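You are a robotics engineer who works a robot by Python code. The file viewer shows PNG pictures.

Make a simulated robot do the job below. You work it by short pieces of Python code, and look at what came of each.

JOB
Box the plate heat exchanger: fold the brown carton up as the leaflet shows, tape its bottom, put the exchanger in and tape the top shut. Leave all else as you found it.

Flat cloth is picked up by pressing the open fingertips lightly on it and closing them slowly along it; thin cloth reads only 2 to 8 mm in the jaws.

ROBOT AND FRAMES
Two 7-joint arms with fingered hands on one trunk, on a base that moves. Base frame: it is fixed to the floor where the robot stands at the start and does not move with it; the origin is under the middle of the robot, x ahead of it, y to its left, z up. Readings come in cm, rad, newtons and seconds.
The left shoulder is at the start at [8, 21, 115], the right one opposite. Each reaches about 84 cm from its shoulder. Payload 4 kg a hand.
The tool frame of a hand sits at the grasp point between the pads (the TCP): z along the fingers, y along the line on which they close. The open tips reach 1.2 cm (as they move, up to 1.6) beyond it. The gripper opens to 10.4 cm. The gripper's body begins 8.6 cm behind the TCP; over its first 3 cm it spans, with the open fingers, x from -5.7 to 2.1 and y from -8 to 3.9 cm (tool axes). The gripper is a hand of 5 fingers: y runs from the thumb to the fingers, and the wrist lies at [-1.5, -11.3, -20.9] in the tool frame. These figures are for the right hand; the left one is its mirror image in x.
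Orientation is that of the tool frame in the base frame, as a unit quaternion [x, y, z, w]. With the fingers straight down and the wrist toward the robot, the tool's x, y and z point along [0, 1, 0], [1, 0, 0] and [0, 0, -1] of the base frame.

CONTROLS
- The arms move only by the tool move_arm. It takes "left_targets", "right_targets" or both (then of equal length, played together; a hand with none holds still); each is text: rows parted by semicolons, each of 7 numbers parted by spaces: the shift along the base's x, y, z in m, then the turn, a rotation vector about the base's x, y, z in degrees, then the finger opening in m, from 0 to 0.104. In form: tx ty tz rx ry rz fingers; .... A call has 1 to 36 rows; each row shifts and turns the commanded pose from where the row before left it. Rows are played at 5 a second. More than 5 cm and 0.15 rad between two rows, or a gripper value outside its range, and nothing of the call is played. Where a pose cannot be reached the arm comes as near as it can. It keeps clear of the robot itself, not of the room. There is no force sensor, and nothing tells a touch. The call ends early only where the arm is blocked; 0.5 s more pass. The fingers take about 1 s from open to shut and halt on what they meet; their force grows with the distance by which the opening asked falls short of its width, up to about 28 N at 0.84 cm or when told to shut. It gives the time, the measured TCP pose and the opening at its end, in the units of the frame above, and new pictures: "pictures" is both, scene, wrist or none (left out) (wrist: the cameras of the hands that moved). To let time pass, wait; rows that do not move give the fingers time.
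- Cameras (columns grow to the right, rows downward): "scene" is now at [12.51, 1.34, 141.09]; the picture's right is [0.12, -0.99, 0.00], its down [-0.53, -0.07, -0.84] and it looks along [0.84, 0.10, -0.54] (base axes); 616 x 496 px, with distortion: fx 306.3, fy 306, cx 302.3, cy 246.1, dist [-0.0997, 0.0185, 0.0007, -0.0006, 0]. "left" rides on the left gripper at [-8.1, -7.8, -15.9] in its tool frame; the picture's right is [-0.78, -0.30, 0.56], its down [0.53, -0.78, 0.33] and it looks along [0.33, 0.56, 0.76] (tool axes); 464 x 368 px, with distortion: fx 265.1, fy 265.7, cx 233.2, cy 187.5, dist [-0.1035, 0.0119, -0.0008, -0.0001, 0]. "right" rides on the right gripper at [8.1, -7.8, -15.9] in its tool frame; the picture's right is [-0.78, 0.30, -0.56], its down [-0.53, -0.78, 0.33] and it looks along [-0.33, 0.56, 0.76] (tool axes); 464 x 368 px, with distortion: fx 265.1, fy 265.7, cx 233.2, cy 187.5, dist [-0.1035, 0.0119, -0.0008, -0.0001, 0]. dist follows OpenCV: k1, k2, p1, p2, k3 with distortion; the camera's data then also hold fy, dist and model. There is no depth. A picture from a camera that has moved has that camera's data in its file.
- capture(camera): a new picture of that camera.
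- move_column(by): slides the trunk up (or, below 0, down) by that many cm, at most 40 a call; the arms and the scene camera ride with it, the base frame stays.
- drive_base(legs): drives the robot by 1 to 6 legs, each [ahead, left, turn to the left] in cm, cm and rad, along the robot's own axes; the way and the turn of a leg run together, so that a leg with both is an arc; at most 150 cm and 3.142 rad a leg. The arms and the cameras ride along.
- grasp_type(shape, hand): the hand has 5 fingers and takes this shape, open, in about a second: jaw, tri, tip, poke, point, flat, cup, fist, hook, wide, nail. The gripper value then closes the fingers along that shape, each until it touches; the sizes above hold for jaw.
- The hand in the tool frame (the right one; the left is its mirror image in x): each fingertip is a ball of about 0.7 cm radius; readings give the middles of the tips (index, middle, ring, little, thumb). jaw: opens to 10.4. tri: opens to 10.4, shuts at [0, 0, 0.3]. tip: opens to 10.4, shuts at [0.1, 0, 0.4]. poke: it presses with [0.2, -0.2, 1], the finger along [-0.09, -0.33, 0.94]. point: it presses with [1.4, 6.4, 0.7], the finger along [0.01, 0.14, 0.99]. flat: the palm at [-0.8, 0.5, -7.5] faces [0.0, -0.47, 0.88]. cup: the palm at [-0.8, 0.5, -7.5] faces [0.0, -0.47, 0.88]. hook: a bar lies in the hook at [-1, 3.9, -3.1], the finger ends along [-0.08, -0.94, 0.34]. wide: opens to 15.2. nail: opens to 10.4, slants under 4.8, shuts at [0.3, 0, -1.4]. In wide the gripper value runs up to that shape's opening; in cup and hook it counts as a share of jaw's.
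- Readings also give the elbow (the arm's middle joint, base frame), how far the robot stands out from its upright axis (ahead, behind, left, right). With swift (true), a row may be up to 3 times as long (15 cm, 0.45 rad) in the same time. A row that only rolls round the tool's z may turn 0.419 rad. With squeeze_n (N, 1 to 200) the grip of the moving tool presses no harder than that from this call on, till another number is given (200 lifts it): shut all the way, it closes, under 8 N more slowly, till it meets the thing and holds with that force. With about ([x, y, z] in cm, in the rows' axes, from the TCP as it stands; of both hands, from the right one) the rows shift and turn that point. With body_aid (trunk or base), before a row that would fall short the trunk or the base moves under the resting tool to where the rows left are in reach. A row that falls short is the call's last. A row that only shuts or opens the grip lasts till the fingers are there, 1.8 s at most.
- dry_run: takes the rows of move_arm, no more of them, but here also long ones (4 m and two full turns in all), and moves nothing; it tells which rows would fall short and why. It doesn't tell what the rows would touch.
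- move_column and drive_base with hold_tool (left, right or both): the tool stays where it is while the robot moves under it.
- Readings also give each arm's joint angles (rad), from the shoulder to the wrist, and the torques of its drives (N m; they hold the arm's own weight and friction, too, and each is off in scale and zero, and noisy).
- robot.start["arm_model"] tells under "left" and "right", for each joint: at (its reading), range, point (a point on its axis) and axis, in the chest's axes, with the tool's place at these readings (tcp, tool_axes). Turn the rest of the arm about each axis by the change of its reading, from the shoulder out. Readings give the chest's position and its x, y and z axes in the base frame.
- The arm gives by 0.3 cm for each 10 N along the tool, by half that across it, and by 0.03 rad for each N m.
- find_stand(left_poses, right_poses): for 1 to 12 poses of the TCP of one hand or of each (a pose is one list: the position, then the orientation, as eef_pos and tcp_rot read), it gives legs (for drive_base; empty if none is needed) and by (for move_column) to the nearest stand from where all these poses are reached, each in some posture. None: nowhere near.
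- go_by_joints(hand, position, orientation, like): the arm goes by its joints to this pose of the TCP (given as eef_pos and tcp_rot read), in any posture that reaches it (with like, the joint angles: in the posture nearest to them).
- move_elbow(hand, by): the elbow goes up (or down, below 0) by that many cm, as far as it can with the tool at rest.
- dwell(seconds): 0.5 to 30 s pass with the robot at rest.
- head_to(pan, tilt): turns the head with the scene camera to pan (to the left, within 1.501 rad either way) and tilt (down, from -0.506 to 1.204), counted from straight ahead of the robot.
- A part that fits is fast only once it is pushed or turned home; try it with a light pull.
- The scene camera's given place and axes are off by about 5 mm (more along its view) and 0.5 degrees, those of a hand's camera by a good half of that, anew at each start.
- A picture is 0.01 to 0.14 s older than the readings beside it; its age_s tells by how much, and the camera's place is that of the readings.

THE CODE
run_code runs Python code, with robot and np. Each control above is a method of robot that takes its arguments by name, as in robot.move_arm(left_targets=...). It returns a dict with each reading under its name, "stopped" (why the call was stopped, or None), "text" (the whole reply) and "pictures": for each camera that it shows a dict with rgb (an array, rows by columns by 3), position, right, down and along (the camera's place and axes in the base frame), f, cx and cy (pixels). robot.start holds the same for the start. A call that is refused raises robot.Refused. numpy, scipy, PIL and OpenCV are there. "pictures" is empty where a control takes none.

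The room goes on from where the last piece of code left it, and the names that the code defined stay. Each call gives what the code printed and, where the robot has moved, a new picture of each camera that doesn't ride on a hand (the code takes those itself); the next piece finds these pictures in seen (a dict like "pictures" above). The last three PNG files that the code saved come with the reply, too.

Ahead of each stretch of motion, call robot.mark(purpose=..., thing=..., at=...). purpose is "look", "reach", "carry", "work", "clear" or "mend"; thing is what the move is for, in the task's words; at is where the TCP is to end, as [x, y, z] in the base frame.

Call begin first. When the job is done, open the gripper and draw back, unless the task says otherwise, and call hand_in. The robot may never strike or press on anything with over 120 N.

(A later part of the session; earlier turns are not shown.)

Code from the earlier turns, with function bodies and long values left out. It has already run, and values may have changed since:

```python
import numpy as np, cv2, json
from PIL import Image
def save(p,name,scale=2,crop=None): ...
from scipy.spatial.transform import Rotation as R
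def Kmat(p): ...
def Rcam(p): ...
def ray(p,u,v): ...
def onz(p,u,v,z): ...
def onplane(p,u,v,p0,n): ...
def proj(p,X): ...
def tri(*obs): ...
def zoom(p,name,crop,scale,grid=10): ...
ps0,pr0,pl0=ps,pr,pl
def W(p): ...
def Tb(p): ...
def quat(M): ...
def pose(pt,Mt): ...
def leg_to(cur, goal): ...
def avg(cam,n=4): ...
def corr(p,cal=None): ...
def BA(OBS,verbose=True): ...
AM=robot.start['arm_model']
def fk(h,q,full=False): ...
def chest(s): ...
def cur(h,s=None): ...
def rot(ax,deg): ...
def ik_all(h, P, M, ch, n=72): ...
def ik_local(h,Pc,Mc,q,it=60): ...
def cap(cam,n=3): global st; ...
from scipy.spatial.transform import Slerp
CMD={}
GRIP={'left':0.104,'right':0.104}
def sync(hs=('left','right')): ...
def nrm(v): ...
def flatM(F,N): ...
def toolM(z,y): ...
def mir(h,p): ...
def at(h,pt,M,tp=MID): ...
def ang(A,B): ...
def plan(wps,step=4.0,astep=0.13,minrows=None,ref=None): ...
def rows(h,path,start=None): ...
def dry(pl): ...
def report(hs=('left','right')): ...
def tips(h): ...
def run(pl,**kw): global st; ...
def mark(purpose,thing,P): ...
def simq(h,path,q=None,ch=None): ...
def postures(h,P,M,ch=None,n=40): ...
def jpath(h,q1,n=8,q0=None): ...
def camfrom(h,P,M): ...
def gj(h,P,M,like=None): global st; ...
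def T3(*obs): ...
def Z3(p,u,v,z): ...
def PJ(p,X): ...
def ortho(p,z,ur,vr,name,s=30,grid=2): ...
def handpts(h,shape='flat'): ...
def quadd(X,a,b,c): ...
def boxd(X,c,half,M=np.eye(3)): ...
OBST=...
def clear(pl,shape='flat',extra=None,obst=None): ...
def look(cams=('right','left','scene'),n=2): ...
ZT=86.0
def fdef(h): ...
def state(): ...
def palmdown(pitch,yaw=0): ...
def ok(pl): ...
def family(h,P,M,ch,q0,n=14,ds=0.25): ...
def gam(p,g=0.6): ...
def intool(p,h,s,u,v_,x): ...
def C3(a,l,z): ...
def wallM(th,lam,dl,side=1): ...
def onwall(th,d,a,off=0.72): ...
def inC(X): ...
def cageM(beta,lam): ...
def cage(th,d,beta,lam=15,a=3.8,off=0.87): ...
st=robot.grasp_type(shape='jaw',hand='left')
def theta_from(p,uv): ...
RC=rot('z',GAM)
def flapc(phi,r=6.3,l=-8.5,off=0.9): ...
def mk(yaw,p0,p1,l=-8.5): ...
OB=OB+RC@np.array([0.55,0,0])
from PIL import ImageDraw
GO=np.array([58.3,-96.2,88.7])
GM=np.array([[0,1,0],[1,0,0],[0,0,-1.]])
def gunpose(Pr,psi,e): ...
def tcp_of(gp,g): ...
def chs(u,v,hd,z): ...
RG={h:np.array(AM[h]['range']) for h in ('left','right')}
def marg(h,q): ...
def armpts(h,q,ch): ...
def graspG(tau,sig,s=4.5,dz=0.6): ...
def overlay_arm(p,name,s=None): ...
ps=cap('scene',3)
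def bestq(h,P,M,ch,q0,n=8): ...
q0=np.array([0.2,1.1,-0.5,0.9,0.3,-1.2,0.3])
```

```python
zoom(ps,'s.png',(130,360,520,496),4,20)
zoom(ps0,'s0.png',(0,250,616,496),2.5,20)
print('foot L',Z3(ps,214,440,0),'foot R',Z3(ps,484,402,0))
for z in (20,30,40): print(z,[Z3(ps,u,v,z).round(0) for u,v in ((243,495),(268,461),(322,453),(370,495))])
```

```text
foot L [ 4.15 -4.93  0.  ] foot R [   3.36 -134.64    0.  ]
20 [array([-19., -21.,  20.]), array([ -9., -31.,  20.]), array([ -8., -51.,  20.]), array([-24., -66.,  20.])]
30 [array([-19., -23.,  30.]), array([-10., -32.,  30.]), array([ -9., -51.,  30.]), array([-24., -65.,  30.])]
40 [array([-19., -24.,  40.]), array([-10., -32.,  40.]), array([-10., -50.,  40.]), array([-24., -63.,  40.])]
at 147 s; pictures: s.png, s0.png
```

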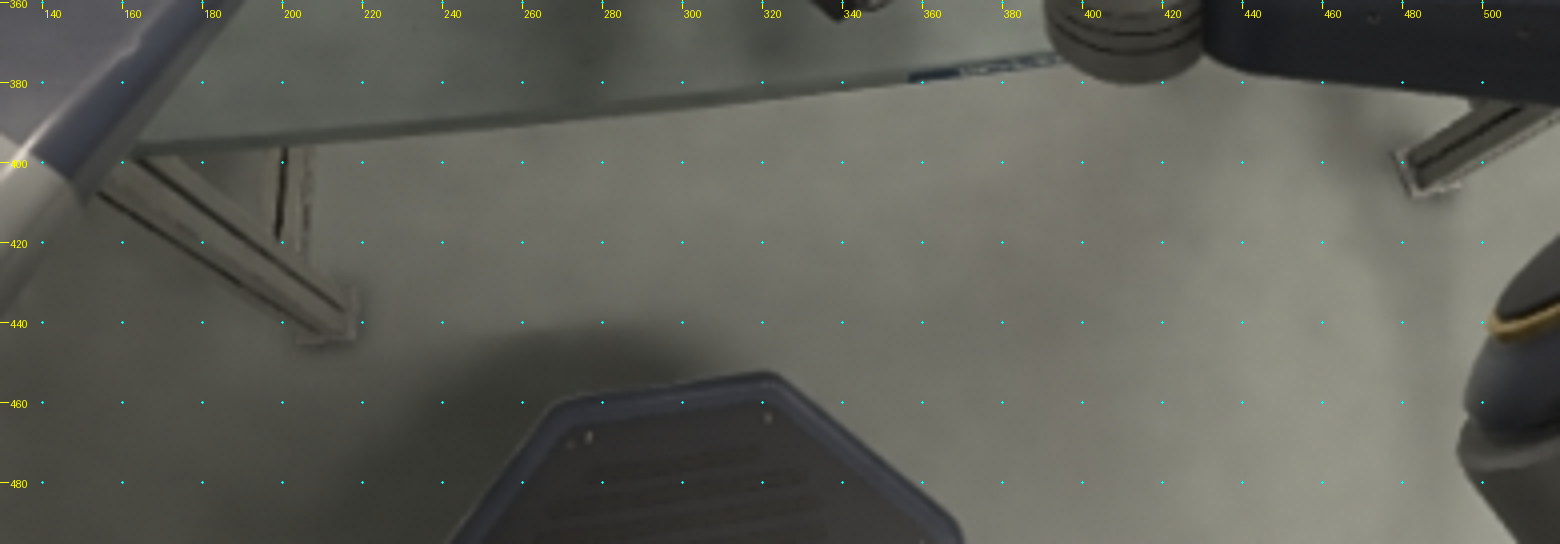

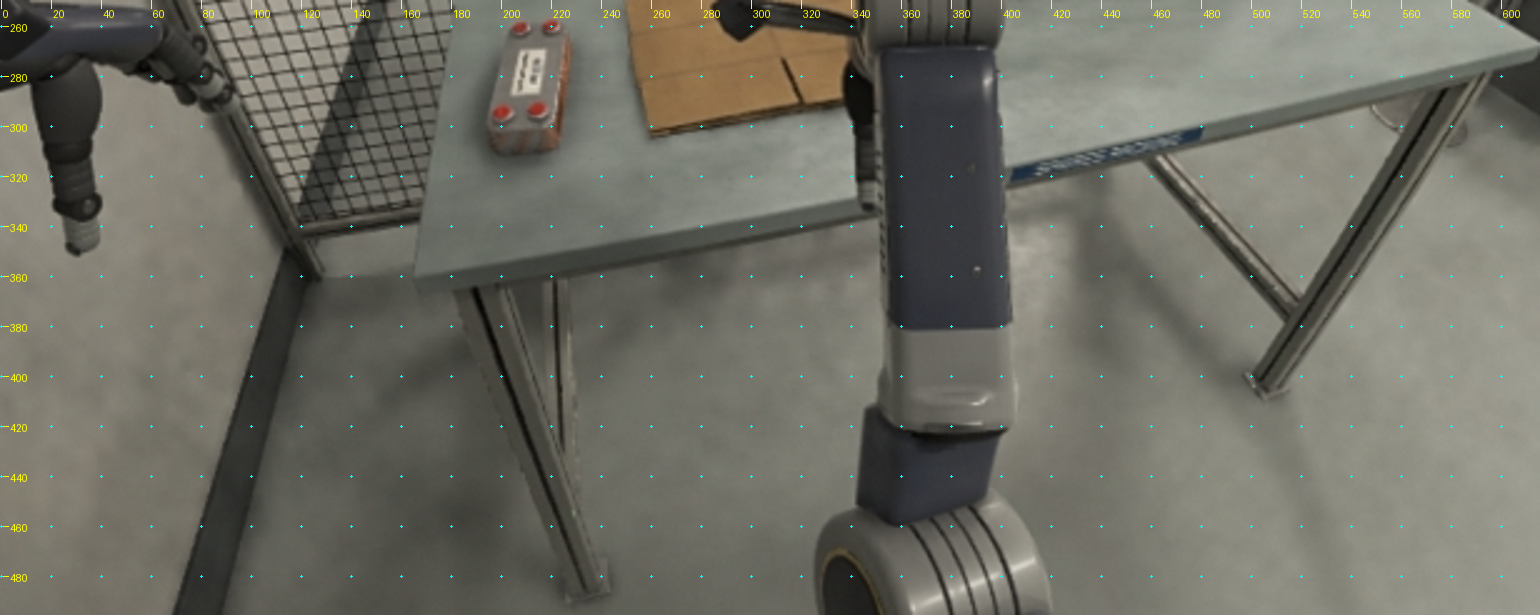

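```python
def interp(ws,step=4,astep=0.15):
    out=[]
    for (a,A),(b,B) in zip(ws[:-1],ws[1:]):
        n=max(1,int(np.ceil(max(np.linalg.norm(b-a)/step,ang(A,B)/astep)))); S=Slerp([0,1],R.from_matrix([A,B]))
        out+=[(a+(b-a)*t,S(t).as_matrix()) for t in np.arange(1,n+1)/n]
    return out
def tapeposes(c,psi,zt,g):
    f=rot('z',psi)@[1,0,0]; c=np.array([c[0],c[1],0.])
    L=[(13.5,-5,95),(13.5,0,92),(12,1.25,85),(0,1.25,55),(-12,1.25,35),(-13.5,0,28),(-13.5,-5,25)]
    return [tcp_of(gunpose(c+f*s+[0,0,zt+dz],psi,e),g) for s,dz,e in L]
g=graspG(38,12,5.0)
P0,M0=tcp_of((GO,GM),g)
for stand,c,psi in (((-17,-35,28,126),(36,-31),25),((-17,-35,28,126),(36,-31),10),((-17,-35,20,126),(38,-32),15),((-16,-36,15,126),(38,-34),10)):
    ch=chs(*stand); q,e=ik_local('right',ch[1].T@(P0-ch[0]),ch[1].T@M0,q0)
    print(stand,c,psi,'grasp q',q.round(2),round(e,2),'clear',OBST['leaflet'](armpts('right',q,ch)).min().round(1))
    for zt in (104.5,96.3):
        T=tapeposes(c,psi,zt,g); qq=q; prev=(P0,M0)
        for w in [(P0+[-2,12,28],M0)]+T:
            s=simq('right',interp([prev,w]),qq,ch); qq=s[-1][0]; prev=w
            print('   ',zt,w[0].round(0),qq.round(2),'err %.2f'%max(x[1] for x in s),'marg %.2f'%min(marg('right',x[0]) for x in s),'elb',s[-1][2].round(0),'wr',s[-1][3].round(0),'leaf %.0f'%OBST['leaflet'](armpts('right',qq,ch)).min())
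```

```text
0.1  -1.71 -0.37] err 0.00 marg 0.30 elb [ 26. -60. 117.] wr [ 48. -52. 135.] leaf 19
    96.3 [ 51. -24. 112.] [ 0.31  1.07  0.16  0.91  0.9  -1.61 -0.05] err 0.00 marg 0.14 elb [ 25. -45. 110.] wr [ 52. -45. 124.] leaf 26
    96.3 [ 50. -24. 117.] [ 0.31  1.11  0.17  1.01  0.91 -1.67  0.03] err 0.00 marg 0.34 elb [ 25. -45. 111.] wr [ 50. -45. 128.] leaf 26
    96.3 [ 46. -26. 119.] [ 0.31  0.99  0.21  1.29  0.96 -1.72  0.04] err 0.00 marg 0.29 elb [ 23. -45. 108.] wr [ 45. -47. 128.] leaf 25
    96.3 [ 26. -35. 115.] [ 0.37  0.22  0.53  2.17  1.53 -1.76 -0.26] err 0.00 marg 0.24 elb [  4. -48.  96.] wr [ 22. -58. 119.] leaf 25
    96.3 [ 10. -43. 111.] [ 0.65 -0.5   0.78  2.2   2.25 -2.01 -0.96] err 0.01 marg 0.00 elb [-15. -46. 100.] wr [  5. -66. 109.] leaf 33
    96.3 [  7. -44. 107.] [ 0.49 -0.71  0.8   2.04  2.32 -2.01 -1.35] err 0.00 marg 0.00 elb [-21. -49. 104.] wr [  3. -67. 104.] leaf 32
    96.3 [  7. -44. 101.] [ 0.38 -0.74  0.72  1.83  2.25 -2.01 -1.66] err 0.00 marg 0.00 elb [-22. -51. 105.] wr [  3. -67.  98.] leaf 30
(-17, -35, 28, 126) (36, -31) 10 grasp q [ 0.96  0.96 -0.62  0.64  0.03 -0.92 -0.36] 0.01 clear 5.5
    104.5 [ 57. -63. 116.] [ 0.82  1.31 -0.57  1.07  0.1  -1.71 -0.37] err 0.00 marg 0.30 elb [ 26. -60. 117.] wr [ 48. -52. 135.] leaf 19
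    104.5 [ 52. -28. 120.] [ 0.33  1.12  0.2   1.15  0.76 -1.66  0.25] err 0.00 marg 0.13 elb [ 26. -46. 111.] wr [ 47. -48. 132.] leaf 25
    104.5 [ 51. -28. 126.] [ 0.33  1.21  0.2   1.2   0.76 -1.71  0.31] err 0.00 marg 0.30 elb [ 27. -45. 113.] wr [ 46. -48. 137.] leaf 27
    104.5 [ 47. -28. 127.] [ 0.32  1.11  0.22  1.45  0.8  -1.75  0.33] err 0.00 marg 0.26 elb [ 25. -45. 111.] wr [ 41. -49. 137.] leaf 27
    104.5 [ 25. -32. 124.] [ 0.29  0.45  0.47  2.48  1.18 -1.72  0.21] err 0.01 marg 0.08 elb [ 11. -47.  98.] wr [ 15. -54. 127.] leaf 31
    104.5 [  8. -35. 119.] [ 0.9  -1.15  0.67  2.57  2.4  -1.79 -1.31] err 3.15 marg 0.00 elb [-25. -38. 115.] wr [ -3. -57. 115.] leaf 44
    104.5 [  5. -36. 115.] [ 1.03 -1.15  0.62  2.46  2.35 -2.01 -1.46] err 0.48 marg 0.00 elb [-24. -35. 115.] wr [ -5. -58. 112.] leaf 44
    104.5 [  4. -36. 109.] [ 0.97 -1.15  0.47  2.25  2.19 -2.01 -1.75] err 0.36 marg 0.00 elb [-25. -36. 115.] wr [ -6. -57. 106.] leaf 42
    96.3 [ 57. -63. 116.] [ 0.82  1.31 -0.57  1.07  0.1  -1.71 -0.37] err 0.00 marg 0.30 elb [ 26. -60. 117.] wr [ 48. -52. 135.] leaf 19
    96.3 [ 52. -28. 112.] [ 0.36  0.94  0.16  1.17  0.82 -1.54  0.15] err 0.00 marg 0.18 elb [ 23. -47. 107.] wr [ 47. -48. 124.] leaf 23
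    96.3 [ 51. -28. 117.] [ 0.36  1.    0.16  1.26  0.82 -1.6   0.22] err 0.00 marg 0.41 elb [ 24. -47. 108.] wr [ 46. -48. 128.] leaf 24
    96.3 [ 47. -28. 119.] [ 0.35  0.88  0.18  1.51  0.86 -1.63  0.22] err 0.00 marg 0.38 elb [ 21. -47. 105.] wr [ 41. -49. 128.] leaf 25
    96.3 [ 25. -32. 115.] [ 0.36 -0.07  0.36  2.43  1.31 -1.36 -0.22] err 0.02 marg 0.13 elb [ -4. -50.  96.] wr [ 15. -54. 119.] leaf 32
    96.3 [  8. -35. 111.] [ 0.85 -1.15  0.44  2.39  2.13 -1.74 -1.56] err 0.00 marg 0.00 elb [-26. -39. 115.] wr [ -3. -57. 109.] leaf 41
    96.3 [  5. -36. 107.] [ 0.89 -1.15  0.43  2.2   2.14 -1.91 -1.79] err 0.01 marg 0.00 elb [-26. -38. 115.] wr [ -5. -57. 104.] leaf 41
    96.3 [  4. -36. 101.] [ 0.88 -1.03  0.37  1.97  2.05 -1.96 -1.96] err 0.00 marg 0.05 elb [-25. -39. 112.] wr [ -6. -57.  98.] leaf 39
(-17, -35, 20, 126) (38, -32) 15 grasp q [ 0.73  1.05 -0.67  0.48  0.05 -0.87 -0.29] 0.0 clear 5.3
    104.5 [ 57. -63. 116.] [ 0.62  1.37 -0.61  0.94  0.12 -1.65 -0.32] err 0.01 marg 0.36 elb [ 25. -61. 118.] wr [ 48. -52. 135.] leaf 19
    104.5 [ 54. -27. 120.] [ 0.21  1.29  0.15  0.79  0.83 -1.54  0.1 ] err 0.00 marg 0.25 elb [ 25. -48. 116.] wr [ 51. -48. 132.] leaf 25
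    104.5 [ 53. -27. 126.] [ 0.21  1.35  0.15  0.85  0.83 -1.59  0.16] err 0.00 marg 0.42 elb [ 26. -48. 117.] wr [ 49. -48. 137.] leaf 26
    104.5 [ 49. -29. 127.] [ 0.2   1.22  0.17  1.17  0.86 -1.65  0.2 ] err 0.00 marg 0.36 elb [ 25. -48. 114.] wr [ 44. -50. 137.] leaf 26
    104.5 [ 27. -34. 124.] [ 0.19  0.53  0.39  2.26  1.21 -1.69  0.09] err 0.00 marg 0.29 elb [ 11. -49.  99.] wr [ 19. -57. 127.] leaf 30
    104.5 [ 10. -39. 119.] [ 0.49 -0.63  0.72  2.57  2.22 -1.57 -0.86] err 0.26 marg 0.00 elb [-21. -48. 103.] wr [  2. -61. 117.] leaf 40
    104.5 [  7. -40. 115.] [ 0.64 -0.85  0.59  2.44  2.29 -1.76 -1.25] err 0.01 marg 0.05 elb [-25. -44. 108.] wr [ -1. -62. 112.] leaf 40
    104.5 [  7. -40. 109.] [ 0.67 -0.87  0.45  2.24  2.18 -1.85 -1.52] err 0.01 marg 0.16 elb [-25. -44. 108.] wr [ -1. -62. 106.] leaf 37
    96.3 [ 57. -63. 116.] [ 0.62  1.37 -0.61  0.94  0.12 -1.65 -0.32] err 0.01 marg 0.36 elb [ 25. -61. 118.] wr [ 48. -52. 135.] leaf 19
    96.3 [ 54. -27. 112.] [ 0.22  1.12  0.12  0.81  0.88 -1.45 -0.01] err 0.00 marg 0.28 elb [ 24. -49. 111.] wr [ 51. -48. 124.] leaf 22
    96.3 [ 53. -27. 117.] [ 0.22  1.16  0.12  0.92  0.88 -1.51  0.07] err 0.00 marg 0.50 elb [ 24. -49. 112.] wr [ 49. -48. 128.] leaf 23
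    96.3 [ 49. -29. 119.] [ 0.22  1.01  0.14  1.23  0.91 -1.55  0.09] err 0.00 marg 0.45 elb [ 22. -49. 108.] wr [ 44. -50. 128.] leaf 23
    96.3 [ 27. -34. 115.] [ 0.24  0.16  0.33  2.22  1.31 -1.47 -0.24] err 0.01 marg 0.34 elb [  0. -51.  96.] wr [ 19. -57. 119.] leaf 28
    96.3 [ 10. -39. 111.] [ 0.51 -0.81  0.47  2.35  2.09 -1.6  -1.29] err 0.01 marg 0.18 elb [-25. -48. 107.] wr [  2. -61. 109.] leaf 37
    96.3 [  7. -40. 107.] [ 0.56 -0.89  0.44  2.19  2.15 -1.75 -1.58] err 0.00 marg 0.25 elb [-26. -46. 109.] wr [ -1. -62. 104.] leaf 36
    96.3 [  7. -40. 101.] [ 0.55 -0.83  0.38  1.96  2.09 -1.83 -1.79] err 0.00 marg 0.18 elb [-25. -47. 107.] wr [ -1. -62.  98.] leaf 34
(-16, -36, 15, 126) (38, -34) 10 grasp q [ 0.61  1.05 -0.7   0.48  0.06 -0.89 -0.24] 0.01 clear 4.8
    104.5 [ 57. -63. 116.] [ 0.49  1.39 -0.64  0.9   0.13 -1.65 -0.28] err 0.01 marg 0.36 elb [ 25. -62. 119.] wr [ 48. -52. 135.] leaf 19
    104.5 [ 54. -31. 120.] [ 0.15  1.26  0.12  0.85  0.81 -1.51  0.17] err 0.00 marg 0.28 elb [ 25. -51. 115.] wr [ 49. -51. 132.] leaf 22
    104.5 [ 53. -31. 126.] [ 0.15  1.32  0.12  0.92  0.81 -1.55  0.23] err 0.00 marg 0.45 elb [ 25. -51. 117.] wr [ 48. -51. 137.] leaf 24
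    104.5 [ 49. -31. 127.] [ 0.14  1.19  0.13  1.22  0.83 -1.6   0.26] err 0.00 marg 0.40 elb [ 24. -51. 113.] wr [ 43. -52. 137.] leaf 24
    104.5 [ 27. -35. 124.] [ 0.12  0.48  0.28  2.33  1.08 -1.58  0.15] err 0.00 marg 0.24 elb [  9. -52.  99.] wr [ 17. -57. 127.] leaf 29
    104.5 [ 10. -38. 119.] [ 0.43 -0.87  0.46  2.57  2.14 -1.44 -1.17] err 2.09 marg 0.00 elb [-27. -50. 108.] wr [  0. -61. 115.] leaf 40
    104.5 [  7. -39. 115.] [ 0.57 -1.12  0.42  2.51  2.2  -1.63 -1.53] err 0.50 marg 0.00 elb [-29. -45. 114.] wr [ -3. -60. 112.] leaf 43
    104.5 [  6. -39. 109.] [ 0.58 -1.07  0.31  2.29  2.12 -1.71 -1.74] err 0.00 marg 0.05 elb [-29. -45. 113.] wr [ -4. -60. 106.] leaf 40
    96.3 [ 57. -63. 116.] [ 0.49  1.39 -0.64  0.9   0.13 -1.65 -0.28] err 0.01 marg 0.36 elb [ 25. -62. 119.] wr [ 48. -52. 135.] leaf 19
    96.3 [ 54. -31. 112.] [ 0.16  1.09  0.09  0.87  0.86 -1.41  0.07] err 0.00 marg 0.31 elb [ 22. -52. 110.] wr [ 49. -51. 124.] leaf 20
    96.3 [ 53. -31. 117.] [ 0.16  1.12  0.09  0.98  0.86 -1.47  0.14] err 0.00 marg 0.54 elb [ 23. -52. 111.] wr [ 48. -51. 128.] leaf 21
    96.3 [ 49. -31. 119.] [ 0.16  0.99  0.1   1.28  0.88 -1.5   0.16] err 0.00 marg 0.51 elb [ 21. -52. 108.] wr [ 43. -52. 128.] leaf 21
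    96.3 [ 27. -35. 115.] [ 0.16  0.09  0.22  2.29  1.2  -1.33 -0.2 ] err 0.01 marg 0.28 elb [ -2. -54.  96.] wr [ 17. -57. 119.] leaf 29
    96.3 [ 10. -38. 111.] [ 0.39 -1.01  0.31  2.41  2.05 -1.4  -1.49] err 0.02 marg 0.11 elb [-29. -50. 112.] wr [ -1. -60. 109.] leaf 39
    96.3 [  7. -39. 107.] [ 0.43 -1.07  0.29  2.24  2.13 -1.57 -1.79] err 0.00 marg 0.08 elb [-30. -49. 113.] wr [ -3. -60. 104.] leaf 39
    96.3 [  6. -39. 101.] [ 0.43 -0.97  0.25  2.    2.1  -1.64 -1.97] err 0.00 marg 0.13 elb [-28. -50. 111.] wr [ -4. -60.  98.] leaf 36
at 147 s; pictures: none, as the robot has not moved
```

```python
def ik_c(h,Pc,Mc,q,it=3,k=0.25):
    """IK with a null-space push away from joint limits"""
    rg=RG[h]; mid=rg.mean(1); half=(rg[:,1]-rg[:,0])/2
    q,e=ik_local(h,Pc,Mc,q)
    for i in range(it):
        P_,M_,pts,axs=fk(h,q,True); J=np.r_[np.cross(axs,P_-pts).T,20*axs.T]; nv=np.linalg.svd(J)[2][-1]
        x=(q-mid)/half; gq=-x**3/half; gq[3]=0
        q,e=ik_local(h,Pc,Mc,np.clip(q+nv*np.clip(k*(nv@gq)*4,-0.08,0.08),rg[:,0],rg[:,1]))
    return q,e
def simc(h,path,q,ch):
    c,Rc=ch; out=[]
    for p,m,*g_ in path:
        q,e=ik_c(h,Rc.T@(p-c),Rc.T@m,q); pts=fk(h,q,True)[2]; out.append((q,e,c+Rc@pts[3],c+Rc@pts[5]))
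    return out
def test(h,stand,c,psi,zt,g,qs):
    ch=chs(*stand); T=tapeposes(c,psi,zt,g); qq,e=ik_c(h,ch[1].T@(T[0][0]-ch[0]),ch[1].T@T[0][1],qs,it=15); prev=T[0]
    print(h,stand,c,psi,zt)
    for w in [T[0],T[2],T[3],T[4],T[6]]:
        s=simc(h,interp([prev,w]),qq,ch); qq=s[-1][0]; prev=w
        print('   ',w[0].round(0),qq.round(2),'err %.2f'%max(x[1] for x in s),'marg %.2f'%min(marg(h,x[0]) for x in s),'elb',s[-1][2].round(0),'wr',s[-1][3].round(0))
test('right',(-17,-35,28,146),(36,-31),20,104.5,g,np.array([0.3,1.2,-0.5,1.0,1.2,-1.5,0.2]))
test('right',(-17,-35,20,146),(38,-32),10,104.5,g,np.array([0.3,1.2,-0.5,1.0,1.2,-1.5,0.2]))
test('right',(-32.7,-41.8,0,143),(25,-42),0,104.5,g,np.array([0.3,1.2,-0.5,1.0,1.2,-1.5,0.2]))
gl=graspG(38,12,2.5,-0.6)
test('left',(-30,-42,0,133),(26,-42),-90,104.5,gl,np.array([-0.3,1.0,0,1.5,0,-1.0,2.5]))
test('left',(-25,-42,-20,133),(26,-42),-120,104.5,gl,np.array([-0.3,1.0,0,1.5,0,-1.0,2.5]))
```

```text
right (-17, -35, 28, 146) (36, -31) 20 104.5
    [ 51. -25. 120.] [ 0.6   0.89 -0.45  0.88  1.33 -1.24 -0.13] err 0.00 marg 0.77 elb [ 22. -53. 126.] wr [ 50. -46. 132.]
    [ 46. -27. 127.] [ 0.76  0.75 -0.51  1.32  1.33 -1.26 -0.02] err 0.00 marg 0.74 elb [ 18. -56. 123.] wr [ 44. -48. 137.]
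    [ 25. -34. 124.] [ 0.77 -0.19  0.06  2.04  1.52 -1.54 -0.77] err 0.01 marg 0.47 elb [ -7. -48. 117.] wr [ 19. -57. 127.]
    [  9. -40. 119.] [ 0.42 -0.82  0.55  1.9   2.12 -1.75 -1.67] err 0.01 marg 0.26 elb [-23. -51. 127.] wr [  2. -63. 117.]
    [  6. -41. 109.] [ 0.27 -0.73  0.52  1.43  2.14 -1.89 -2.16] err 0.00 marg 0.11 elb [-21. -54. 125.] wr [ -0. -64. 106.]
right (-17, -35, 20, 146) (38, -32) 10 104.5
    [ 54. -29. 120.] [ 0.43  0.94 -0.38  0.78  1.26 -1.12 -0.09] err 0.02 marg 0.75 elb [ 20. -55. 127.] wr [ 49. -49. 132.]
    [ 49. -29. 127.] [ 0.58  0.78 -0.46  1.26  1.21 -1.14  0.06] err 0.00 marg 0.86 elb [ 17. -58. 123.] wr [ 43. -50. 137.]
    [ 27. -33. 124.] [ 0.68 -0.24 -0.17  2.07  1.37 -1.22 -0.75] err 0.01 marg 0.49 elb [-11. -50. 117.] wr [ 17. -55. 127.]
    [ 10. -36. 119.] [ 0.48 -0.9   0.22  2.    2.01 -1.49 -1.8 ] err 0.02 marg 0.25 elb [-27. -48. 129.] wr [ -1. -58. 117.]
    [  6. -37. 109.] [ 0.42 -0.77  0.23  1.52  2.08 -1.7  -2.24] err 0.00 marg 0.28 elb [-25. -50. 126.] wr [ -4. -58. 106.]
right (-32.7, -41.8, 0, 143) (25, -42) 0 104.5
    [ 41. -41. 120.] [-0.03  1.29 -0.1   0.18  1.14 -0.98 -0.26] err 0.01 marg 0.14 elb [  3. -62. 133.] wr [ 33. -61. 132.]
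    [ 36. -41. 127.] [ 0.05  0.99 -0.21  0.94  1.04 -1.07  0.04] err 0.01 marg 0.50 elb [ -1. -65. 125.] wr [ 26. -61. 137.]
    [ 14. -41. 124.] [ 0.28  0.03 -0.37  1.97  1.1  -0.86 -0.42] err 0.01 marg 0.60 elb [-26. -63. 113.] wr [  0. -61. 127.]
    [ -4. -41. 119.] [ 0.19 -0.78 -0.15  2.09  1.86 -0.99 -1.75] err 0.01 marg 0.37 elb [-47. -59. 123.] wr [-18. -61. 117.]
    [ -7. -41. 109.] [ 0.31 -0.74 -0.12  1.66  2.03 -1.36 -2.23] err 0.00 marg 0.37 elb [-46. -57. 122.] wr [-21. -61. 106.]
left (-30, -42, 0, 133) (26, -42) -90 104.5
    [ 25. -58. 118.] [-1.18  2.16  2.5   1.48 -0.29 -0.27  2.89] err 0.01 marg 0.00 elb [-14. -44. 151.] wr [  8. -50. 132.]
    [ 25. -54. 124.] [-1.33  2.16  2.22  1.7  -0.17 -0.58  3.  ] err 3.13 marg 0.00 elb [-18. -45. 151.] wr [  6. -44. 133.]
    [ 25. -32. 122.] [-0.38  2.16  2.57  1.99 -0.6  -1.63  3.  ] err 3.61 marg 0.00 elb [ -0. -31. 151.] wr [  6. -18. 125.]
    [ 25. -15. 118.] [ 0.16  1.88  2.57  1.75 -0.86 -2.01  3.  ] err 8.24 marg 0.00 elb [  6. -18. 144.] wr [  4.  -2. 118.]
    [ 25. -12. 109.] [ 0.25  1.61  2.57  1.5  -0.81 -2.01  3.  ] err 11.16 marg 0.00 elb [  7. -15. 136.] wr [  4.   1. 111.]
left (-25, -42, -20, 133) (26, -42) -120 104.5
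    [ 17. -56. 118.] [-1.31  2.16  2.04  2.25 -0.57 -1.19  3.  ] err 0.60 marg 0.00 elb [-15. -49. 151.] wr [  6. -40. 131.]
    [ 20. -52. 124.] [-1.02  2.16  1.93  2.3  -0.71 -1.66  3.  ] err 3.33 marg 0.00 elb [ -8. -49. 150.] wr [  9. -32. 132.]
    [ 30. -33. 122.] [ 0.31  2.12  2.57  1.78 -1.32 -1.96  3.  ] err 2.80 marg 0.00 elb [ 14. -27. 150.] wr [ 20. -12. 125.]
    [ 39. -19. 118.] [ 0.6   1.85  2.57  1.43 -1.23 -2.01  3.  ] err 11.99 marg 0.00 elb [ 17. -19. 143.] wr [ 22.  -1. 119.]
    [ 40. -16. 109.] [ 0.67  1.57  2.57  1.19 -1.11 -2.01  3.  ] err 14.92 marg 0.00 elb [ 18. -17. 135.] wr [ 22.   1. 111.]
at 147 s; pictures: none, as the robot has not moved
```

```python
for sd in ([-0.3,0.8,0.5,1.5,0,-0.8,-1.5],[-0.3,0.8,0.5,1.5,1.0,-0.8,-2.0]):
    test('left',(-30,-42,0,133),(26,-42),-90,104.5,gl,np.array(sd))
ch=chs(-17,-35,20,146); T=tapeposes((38,-32),10,104.5,g)
for w,sd in ((T[3],[0.68,-0.24,-0.17,2.07,1.37,-1.22,-0.75]),(T[4],[0.48,-0.9,0.22,2.,2.01,-1.49,-1.8]),(T[6],[0.42,-0.77,0.23,1.52,2.08,-1.7,-2.24])):
    print()
    for q,e in family('right',w[0],w[1],ch,np.array(sd),n=16,ds=0.3)[::2]: print(q.round(2),'marg %.2f'%marg('right',q),e.round(0))
```

```text
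left (-30, -42, 0, 133) (26, -42) -90 104.5
    [ 25. -58. 118.] [-0.76  0.8   0.    1.48 -0.18 -1.21 -0.93] err 0.00 marg 0.80 elb [ -8. -35. 111.] wr [  8. -50. 132.]
    [ 25. -54. 124.] [-0.62  0.83 -0.01  1.67  0.02 -1.32 -0.93] err 0.01 marg 0.69 elb [ -5. -33. 111.] wr [  8. -43. 136.]
    [ 25. -32. 122.] [ 0.04  0.4   0.11  1.93  0.99 -1.15 -1.2 ] err 0.01 marg 0.62 elb [-12. -21. 105.] wr [  8. -17. 127.]
    [ 25. -15. 118.] [ 0.5   0.4   0.17  1.53  1.62 -1.35 -1.5 ] err 0.01 marg 0.66 elb [-13. -17. 105.] wr [  8.   1. 117.]
    [ 25. -12. 109.] [ 0.55  0.37  0.21  1.17  1.8  -1.44 -1.77] err 0.00 marg 0.56 elb [-14. -17. 104.] wr [  8.   4. 105.]
left (-30, -42, 0, 133) (26, -42) -90 104.5
    [ 25. -58. 118.] [-0.77  0.8   0.    1.48 -0.18 -1.21 -0.93] err 0.01 marg 0.80 elb [ -8. -35. 111.] wr [  8. -50. 132.]
    [ 25. -54. 124.] [-0.62  0.83 -0.01  1.67  0.02 -1.32 -0.93] err 0.01 marg 0.69 elb [ -5. -33. 111.] wr [  8. -43. 136.]
    [ 25. -32. 122.] [ 0.04  0.4   0.11  1.93  0.99 -1.16 -1.2 ] err 0.01 marg 0.62 elb [-12. -21. 105.] wr [  8. -17. 127.]
    [ 25. -15. 118.] [ 0.5   0.4   0.17  1.53  1.62 -1.35 -1.5 ] err 0.01 marg 0.66 elb [-13. -17. 105.] wr [  8.   1. 117.]
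    [ 25. -12. 109.] [ 0.55  0.37  0.21  1.17  1.8  -1.44 -1.77] err 0.00 marg 0.56 elb [-14. -17. 104.] wr [  8.   4. 105.]

[-1.27 -0.95  0.97  2.07  2.65 -0.21 -1.41] marg 0.20 [ -3. -77. 129.]
[-1.19 -0.85  0.99  2.07  2.22 -0.29 -1.04] marg 0.30 [ -5. -75. 127.]
[-1.   -0.66  0.99  2.07  1.84 -0.5  -0.78] marg 0.49 [ -8. -71. 123.]
[-0.66 -0.42  0.86  2.07  1.61 -0.79 -0.71] marg 0.49 [-11. -63. 119.]
[-0.22 -0.29  0.57  2.07  1.49 -0.99 -0.71] marg 0.49 [-12. -57. 118.]
[ 0.23 -0.24  0.21  2.07  1.42 -1.12 -0.73] marg 0.49 [-11. -53. 117.]
[ 0.68 -0.24 -0.17  2.07  1.37 -1.22 -0.75] marg 0.49 [-11. -50. 117.]
[ 1.13 -0.28 -0.53  2.07  1.31 -1.34 -0.78] marg 0.49 [-10. -46. 118.]
[ 1.58 -0.4  -0.84  2.07  1.2  -1.52 -0.84] marg 0.29 [ -8. -41. 119.]

[-0.44 -1.09  0.22  2.    2.78 -0.93 -2.41] marg 0.07 [-22. -71. 134.]
[-0.11 -1.02  0.24  2.    2.42 -1.09 -2.11] marg 0.13 [-26. -64. 132.]
[ 0.27 -0.94  0.24  2.    2.13 -1.34 -1.88] marg 0.21 [-28. -54. 130.]
[ 0.7  -0.86  0.19  2.    1.9  -1.64 -1.73] marg 0.29 [-25. -44. 128.]
[ 1.14 -0.81  0.11  2.    1.7  -1.97 -1.66] marg 0.04 [-19. -36. 127.]

[-0.36 -0.88  0.14  1.52  2.75 -1.31 -2.67] marg 0.12 [-21. -68. 128.]
[ 0.01 -0.83  0.2   1.52  2.39 -1.47 -2.43] marg 0.32 [-25. -60. 127.]
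[ 0.42 -0.77  0.23  1.52  2.08 -1.7  -2.24] marg 0.31 [-25. -50. 126.]
[ 0.85 -0.7   0.22  1.52  1.8  -1.98 -2.13] marg 0.03 [-21. -42. 124.]
at 147 s; pictures: none, as the robot has not moved
```

```python
CB=np.array([4.9,-8.55,12.2])
def pinchC(flare=7.5,pitch=25,r=3.8,z=12.0):
    """tool pose in the carton frame on the right near long flap"""
    Rf=rot('z',flare); zt=Rf@rot('v',pitch)@[1,0,0]; y=Rf@[0,1,0]
    return np.array([0,-17.1,z])+Rf@[-r,0,0],toolM(zt,y)
def boxpose(c,Rm): return np.array(c,float)-Rm@CB,Rm
def on(bp,t): return bp[0]+bp[1]@t[0],bp[1]@t[1]
BP0=(OB.copy(),RC.copy()); RE=np.stack([[0,0,-1.],[1,0,0],[0,-1,0]],1)
Pp,Mp=on(BP0,pinchC())
print(Pp,Pp+Mp@[-1.5,-11.3,-20.9],np.degrees(ang(Mp,CMD['right'][1])))
def jawpts(h,w):
    y=w/2*100+0.7; S=[]
    for x,z in ((0.6,0.3),(-1.1,0.4),(-2.8,0),(-4.3,-1.6)):
        k=np.array([x*0.9,2.8,-7.]); t=np.array([x,y,z]); m=np.array([x,max(y,3.2)+0.6,-3.6])
        for a in (0,.5,1): S.append([*(t+(m-t)*a),0.75+0.15*a])
        S.append([*((m+k)/2),1.0])
    t=np.array([0,-y,0.2]); k=np.array([0.5,-4,-9.])
    for a in np.linspace(0,1,5): S.append([*(t+(k-t)*a),0.8+0.7*a])
    S=np.array(S)
    if h=='left': S[:,0]*=-1
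    return S
def slab(X,O,Rm,lo,hi):
    Y=(X-O)@Rm; d=np.maximum(np.maximum(np.array(lo)-Y,Y-np.array(hi)),0); return np.linalg.norm(d,axis=1)
CART={'flapR':lambda X:slab(X,C3(0,-17.1,0),RC@rot('z',7.5),[-8.55,-.15,0],[0,.15,24.3]),'flapL':lambda X:slab(X,OB,RC,[-8.55,-.15,0],[18,.15,24.3]),'short':lambda X:slab(X,OB,RC,[-0.6,-17,16],[0,0,24.4])}
M0=CMD['right'][1]; S_=Slerp([0,1],R.from_matrix([M0,Mp]))
w=[(C3(-15,-13.5,12.5),S_(0.55).as_matrix(),0.075),(Pp-Mp[:,2]*7,Mp,0.055),(Pp,Mp,0.04)]
pA=plan({'right':w},step=[3,3,2.5],astep=0.14)
for i,(P,M,g_) in enumerate(pA['right']):
    S=np.r_[jawpts('right',g_),handpts('right','jaw')]; X=P+S[:,:3]@M.T
    print(i,inC(P).round(1),{k:round(float((f(X)-S[:,3]).min()),1) for k,f in {**CART,**OBST}.items()})
for x in simq('right',pA['right'])[::3]: print(x[0].round(2),round(x[1],2),x[2].round(0))
ok(pA)
```

```text
[ 24.33 -63.78  98.  ] [  9.76 -79.61 108.19] 99.87580782681225
0 [-14.6  -9.3  10.8] {'flapR': 5.0, 'flapL': 6.8, 'short': 8.1, 'leaflet': 18.9, 'exch': 40.7, 'table': 7.4}
1 [-14.7 -10.   11.1] {'flapR': 5.1, 'flapL': 7.0, 'short': 8.3, 'leaflet': 19.3, 'exch': 41.1, 'table': 7.6}
2 [-14.7 -10.7  11.3] {'flapR': 5.2, 'flapL': 7.3, 'short': 8.5, 'leaflet': 19.7, 'exch': 41.4, 'table': 7.9}
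3 [-14.8 -11.4  11.6] {'flapR': 5.4, 'flapL': 7.8, 'short': 8.9, 'leaflet': 20.1, 'exch': 41.9, 'table': 8.2}
4 [-14.9 -12.1  11.9] {'flapR': 5.6, 'flapL': 8.3, 'short': 9.3, 'leaflet': 20.6, 'exch': 42.4, 'table': 8.7}
5 [-14.9 -12.8  12.2] {'flapR': 5.7, 'flapL': 9.0, 'short': 9.7, 'leaflet': 21.0, 'exch': 43.0, 'table': 9.2}
6 [-15.  -13.5  12.5] {'flapR': 5.9, 'flapL': 9.7, 'short': 10.2, 'leaflet': 20.9, 'exch': 43.6, 'table': 9.8}
7 [-14.9 -14.3  12.9] {'flapR': 5.9, 'flapL': 10.5, 'short': 10.5, 'leaflet': 20.4, 'exch': 44.4, 'table': 10.5}
8 [-14.3 -15.3  13.4] {'flapR': 5.5, 'flapL': 11.4, 'short': 10.5, 'leaflet': 19.7, 'exch': 45.4, 'table': 11.3}
9 [-13.6 -16.3  14. ] {'flapR': 4.8, 'flapL': 12.3, 'short': 10.1, 'leaflet': 18.8, 'exch': 46.4, 'table': 12.1}
10 [-12.5 -17.3  14.5] {'flapR': 4.0, 'flapL': 13.1, 'short': 9.6, 'leaflet': 17.8, 'exch': 47.2, 'table': 12.1}
11 [-11.3 -18.   14.8] {'flapR': 3.1, 'flapL': 13.7, 'short': 8.8, 'leaflet': 16.6, 'exch': 47.9, 'table': 12.0}
12 [-10.1 -18.4  15. ] {'flapR': 2.6, 'flapL': 14.0, 'short': 8.0, 'leaflet': 15.4, 'exch': 48.2, 'table': 12.0}
13 [ -8.4 -18.4  14.5] {'flapR': 2.1, 'flapL': 13.9, 'short': 6.3, 'leaflet': 13.9, 'exch': 47.9, 'table': 11.6}
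14 [ -6.2 -18.1  13.4] {'flapR': 1.8, 'flapL': 13.5, 'short': 4.1, 'leaflet': 11.7, 'exch': 47.1, 'table': 10.5}
15 [ -3.8 -17.6  12. ] {'flapR': 0.3, 'flapL': 13.0, 'short': 2.0, 'leaflet': 9.2, 'exch': 45.9, 'table': 9.1}
[ 1.2   1.13 -2.33  2.   -0.49 -0.81  1.59] 0.0 [-16. -89. 121.]
[ 1.31  1.22 -2.41  1.96 -0.91 -0.58  1.61] 0.01 [-19. -91. 124.]
[ 1.42  1.28 -2.4   1.88 -1.61 -0.37  1.92] 0.0 [-22. -92. 125.]
[ 1.23  1.52 -2.5   1.75 -2.03 -0.59  2.24] 0.0 [-16. -92. 133.]
[ 1.05  1.63 -2.56  1.54 -2.27 -0.77  2.3 ] 0.0 [-11. -89. 136.]
[ 0.87  1.51 -2.53  1.28 -2.25 -0.78  2.4 ] 0.0 [ -6. -87. 133.]
dry [16] every row is in reach
right fingertips at the last pose, as now bent (base frame): [[87.4, -8.7, 98.1], [88.1, -7.0, 100.0], [89.0, -7.4, 102.2], [90.2, -9.3, 104.7], [87.3, -13.8, 96.4]]
at 149 s; pictures: scene
```

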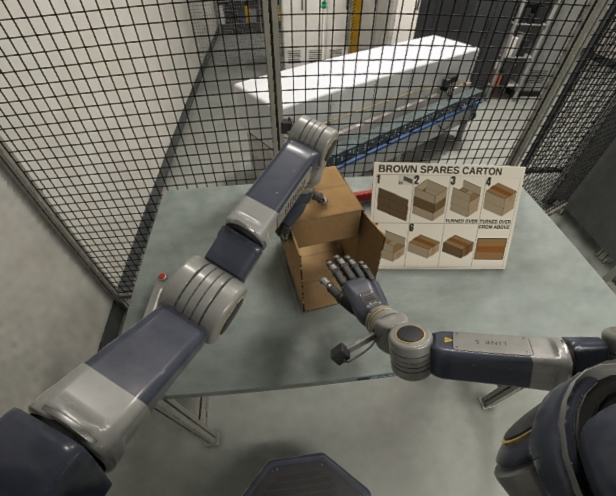

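```python
PR_,PIT=4.8,20
Pp,Mp=on(BP0,pinchC(7.5,PIT,PR_))
BOXP=np.array([[a,l,z] for a in (-8.55,0,4.9,9.8,18.35) for l in (0,-8.55,-17.1) for z in (0,6,12.2,18,24.4) if l!=-8.55 or z in (0,24.4)])
c0=OB+RC@CB; cE=np.array([35,-32,ZT+13.45]); SB=Slerp([0,1],R.from_matrix([RC,RE]))
print(np.degrees(ang(RC,RE)),R.from_matrix(RE@RC.T).as_rotvec())
def carry(keys):
    return [on(boxpose(c,SB(t).as_matrix()),pinchC(fl,PIT,PR_)) for c,t,fl in keys]
keys=[(c0+[-1.5,2.0,3.5],0.03,7.5),(c0+[-3,8,8.5],0.25,10),(np.array([30,-38,107.5]),0.6,17),(np.array([34,-33,105.]),0.9,21),(cE+[0,0,3],1.0,22)]
ws=[(Pp,Mp)]+carry(keys)
save_cmd=CMD['right']; CMD['right']=(Pp,Mp); pC=plan({'right':ws[1:]},step=2.5,astep=0.11); CMD['right']=save_cmd
M0=CMD['right'][1]; S_=Slerp([0,1],R.from_matrix([M0,Mp]))
pA=plan({'right':[(C3(-14.5,-14.5,12.8),S_(0.6).as_matrix(),0.07),(Pp-Mp[:,2]*6,Mp,0.05),(Pp,Mp,0.035)]},step=[3,3,2.5],astep=0.14)
sA=simq('right',pA['right']); sC=simq('right',pC['right'],sA[-1][0])
for x in sC[::2]: print(x[0].round(2),round(x[1],2),x[2].round(0),x[3].round(0))
for (c,t,fl),(c1,t1,fl1) in zip([(c0,0,7.5)]+keys[:-1],keys):
    for s in (0.33,0.66,1):
        O,Rm=boxpose(c+(c1-c)*s,SB(t+(t1-t)*s).as_matrix()); X=O+BOXP@Rm.T
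        print({k:round(float(f(X).min()),1) for k,f in OBST.items()},'zmin %.1f vmax %.1f zmax %.1f'%(X[:,2].min(),X[:,1].max(),X[:,2].max()))
r=dry({'right':pA['right']+pC['right']})
```

```text
124.84193847924801 [ 1.14  1.31 -1.31]
[ 0.96  1.51 -2.5   1.41 -2.2  -0.76  2.25] 0.0 [ -9. -88. 133.] [  7. -79. 108.]
[ 1.03  1.56 -2.42  1.62 -2.08 -0.61  2.21] 0.0 [-10. -89. 134.] [  5. -76. 112.]
[ 1.11  1.51 -2.28  1.81 -1.88 -0.4   2.1 ] 0.01 [-13. -91. 132.] [  2. -71. 114.]
[ 1.13  1.41 -2.14  1.94 -1.21 -0.25  1.54] 0.01 [-14. -91. 129.] [  1. -67. 116.]
[ 0.94  1.52 -2.17  2.   -0.78 -0.49  1.46] 0.0 [ -8. -88. 132.] [  0. -63. 118.]
[ 0.79  1.54 -2.13  2.03 -0.49 -0.66  1.46] 0.0 [ -5. -85. 133.] [ -0. -59. 120.]
[ 0.66  1.52 -2.05  2.03 -0.27 -0.8   1.48] 0.0 [ -2. -83. 132.] [ -1. -55. 121.]
[ 0.54  1.49 -1.96  2.   -0.09 -0.93  1.53] 0.0 [ -0. -80. 131.] [ -1. -51. 122.]
[ 0.42  1.45 -1.85  1.9   0.07 -1.02  1.58] 0.0 [  2. -77. 130.] [  1. -47. 124.]
[ 0.31  1.42 -1.74  1.77  0.19 -1.07  1.63] 0.0 [  3. -74. 129.] [  3. -44. 125.]
[ 0.23  1.38 -1.66  1.63  0.28 -1.11  1.7 ] 0.0 [  3. -71. 127.] [  6. -41. 126.]
{'leaflet': 6.4, 'exch': 28.0, 'table': 0.9} zmin 86.9 vmax -42.6 zmax 111.8
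{'leaflet': 7.3, 'exch': 27.3, 'table': 1.8} zmin 87.8 vmax -41.9 zmax 113.2
{'leaflet': 8.2, 'exch': 26.4, 'table': 2.7} zmin 88.7 vmax -41.3 zmax 114.7
{'leaflet': 10.0, 'exch': 23.9, 'table': 2.6} zmin 88.6 vmax -39.4 zmax 118.1
{'leaflet': 9.9, 'exch': 21.6, 'table': 2.7} zmin 88.7 vmax -35.8 zmax 121.3
{'leaflet': 9.9, 'exch': 19.6, 'table': 3.0} zmin 89.0 vmax -31.8 zmax 124.4
{'leaflet': 9.9, 'exch': 17.1, 'table': 1.7} zmin 87.7 vmax -27.0 zmax 126.2
{'leaflet': 10.7, 'exch': 15.2, 'table': 1.3} zmin 87.3 vmax -23.1 zmax 127.2
{'leaflet': 12.7, 'exch': 14.1, 'table': 1.7} zmin 87.7 vmax -20.0 zmax 127.3
{'leaflet': 14.5, 'exch': 13.2, 'table': 1.6} zmin 87.6 vmax -18.8 zmax 125.7
{'leaflet': 17.2, 'exch': 10.1, 'table': 2.1} zmin 88.1 vmax -18.3 zmax 123.6
{'leaflet': 20.7, 'exch': 7.0, 'table': 3.2} zmin 89.2 vmax -18.4 zmax 120.8
{'leaflet': 21.7, 'exch': 6.2, 'table': 3.1} zmin 89.1 vmax -18.8 zmax 119.2
{'leaflet': 22.7, 'exch': 5.6, 'table': 3.0} zmin 89.0 vmax -19.3 zmax 117.6
{'leaflet': 23.9, 'exch': 4.7, 'table': 3.0} zmin 89.0 vmax -19.8 zmax 115.9
dry [39] right hand would fall short: row 32, 33, 34, 35, 36 (row 32: the arm would meet the other arm; short by 1.4 cm and 0.07 rad; the last pose is in reach with the trunk moved by 10.0 cm; with body_aid the robot looks for a place from which the rows are in reach)
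right fingertips at the last pose, as now bent (base frame): [[91.5, 18.3, 118.1], [93.5, 17.0, 117.2], [93.7, 14.7, 116.6], [92.5, 11.6, 116.2], [86.3, 18.4, 119.4]]
at 151 s; pictures: scene
```

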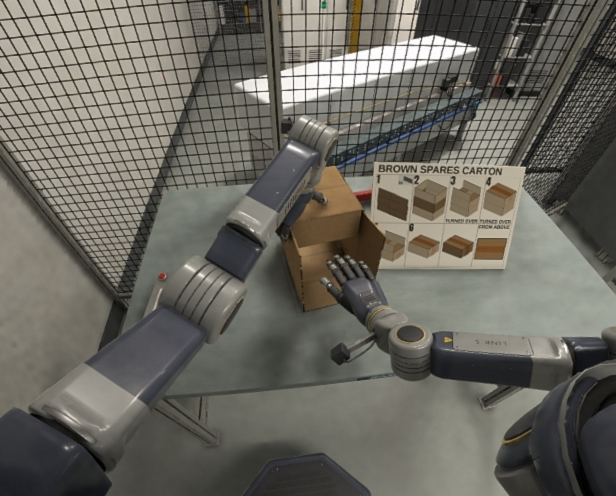

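```python
mark('reach','brown carton long flap',Pp)
keep=CMD['right']; st=robot.grasp_type(shape='jaw',hand='right'); GRIP['right']=0.104; print(st['stopped'],cur('right')[0]-keep[0])
pA=plan({'right':[(C3(-14.5,-14.5,12.8),S_(0.6).as_matrix(),0.075),(Pp-Mp[:,2]*6.5,Mp,0.055)]},step=3,astep=0.14)
if ok(pA):
    run(pA); o=look(('right','scene'))
    ps=o['scene']; zoom(ps,'s.png',(280,170,440,350),6)
    print([inC(t).round(1) for t in tips('right')])
```

```text
None [-0.1   0.07  0.07]
dry [14] every row is in reach
right fingertips at the last pose, as now bent (base frame): [[86.6, -14.4, 99.7], [86.8, -13.8, 101.2], [86.9, -13.6, 103.0], [86.3, -14.7, 105.0], [93.2, -23.6, 99.8]]
right tcp [ 17.38 -65.67 100.3 ] err [-0.1   0.03  0.08] rot [-0.03  0.01  0.15] w 5.44 elbow [-14.28 -90.59 132.74] q [1.178, 1.511, -2.48, 1.531, -2.412, -0.764, 2.258]
[array([-11.2, -14.9,  13.6]), array([-10.6, -15. ,  15.2]), array([-10.5, -14.8,  16.8]), array([-11. , -14.8,  18.8]), array([-10.1, -21.8,  14.2])]
at 158 s; pictures: scene, r.png, s.png
```

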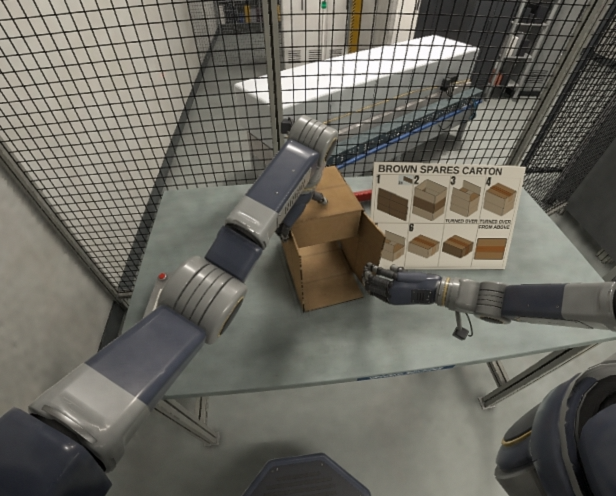

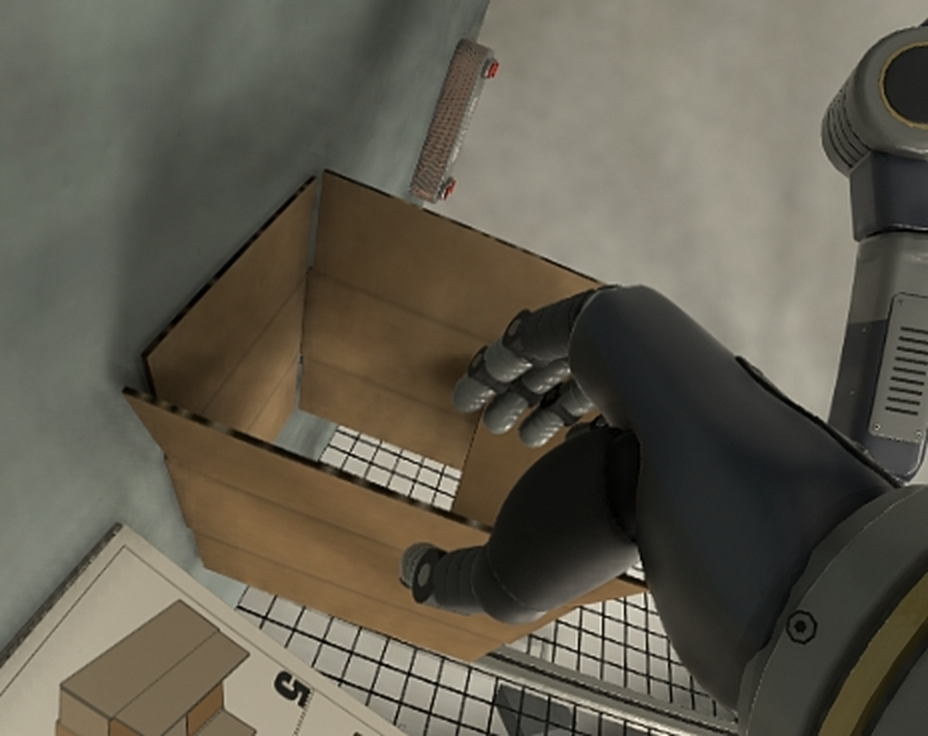

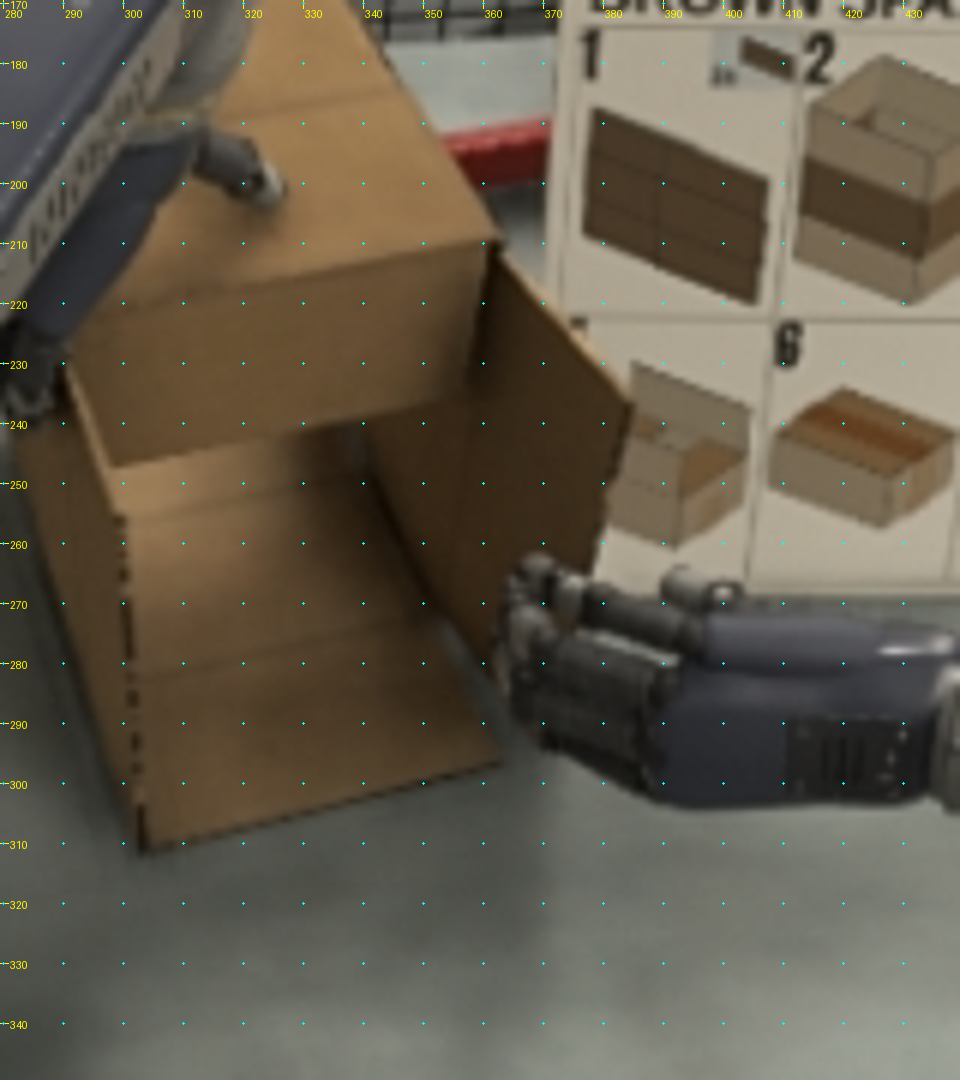

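```python
p=plan({'right':[(Pp,Mp,0.03)]},step=2.2)
p['right'].append((Pp,Mp,0.0))
if ok(p):
    run(p); o=look(('right','scene'))
    ps=o['scene']; zoom(ps,'s.png',(280,170,440,350),6)
    print(st['right_fingertips'],[inC(t).round(1) for t in tips('right')])
```

```text
dry [4] every row is in reach
right fingertips at the last pose, as now bent (base frame): [[92.7, -12.4, 97.4], [93.1, -12.0, 99.0], [93.2, -11.8, 100.7], [92.7, -12.1, 102.6], [96.9, -17.9, 98.0]]
right tcp [ 23.31 -63.74  98.09] err [-0.06  0.31  0.09] rot [-0.18  0.17  0.17] w 0.0 elbow [ -9.42 -88.1  130.03] q [0.988, 1.428, -2.447, 1.311, -2.368, -0.771, 2.323]
[[0.65, -0.01, 0.27], [-0.68, 0.06, 0.28], [-2.83, 0.18, 0.0], [-4.23, 0.2, -1.17], [0.0, -1.16, 0.21]] [array([ -4.7, -17.4,  11.4]), array([ -4.3, -17.3,  12.6]), array([ -3.8, -17.1,  14.7]), array([ -4.4, -17.2,  16.5]), array([ -4.4, -18.5,  12. ])]
at 165 s; pictures: scene, r.png, s.png
```

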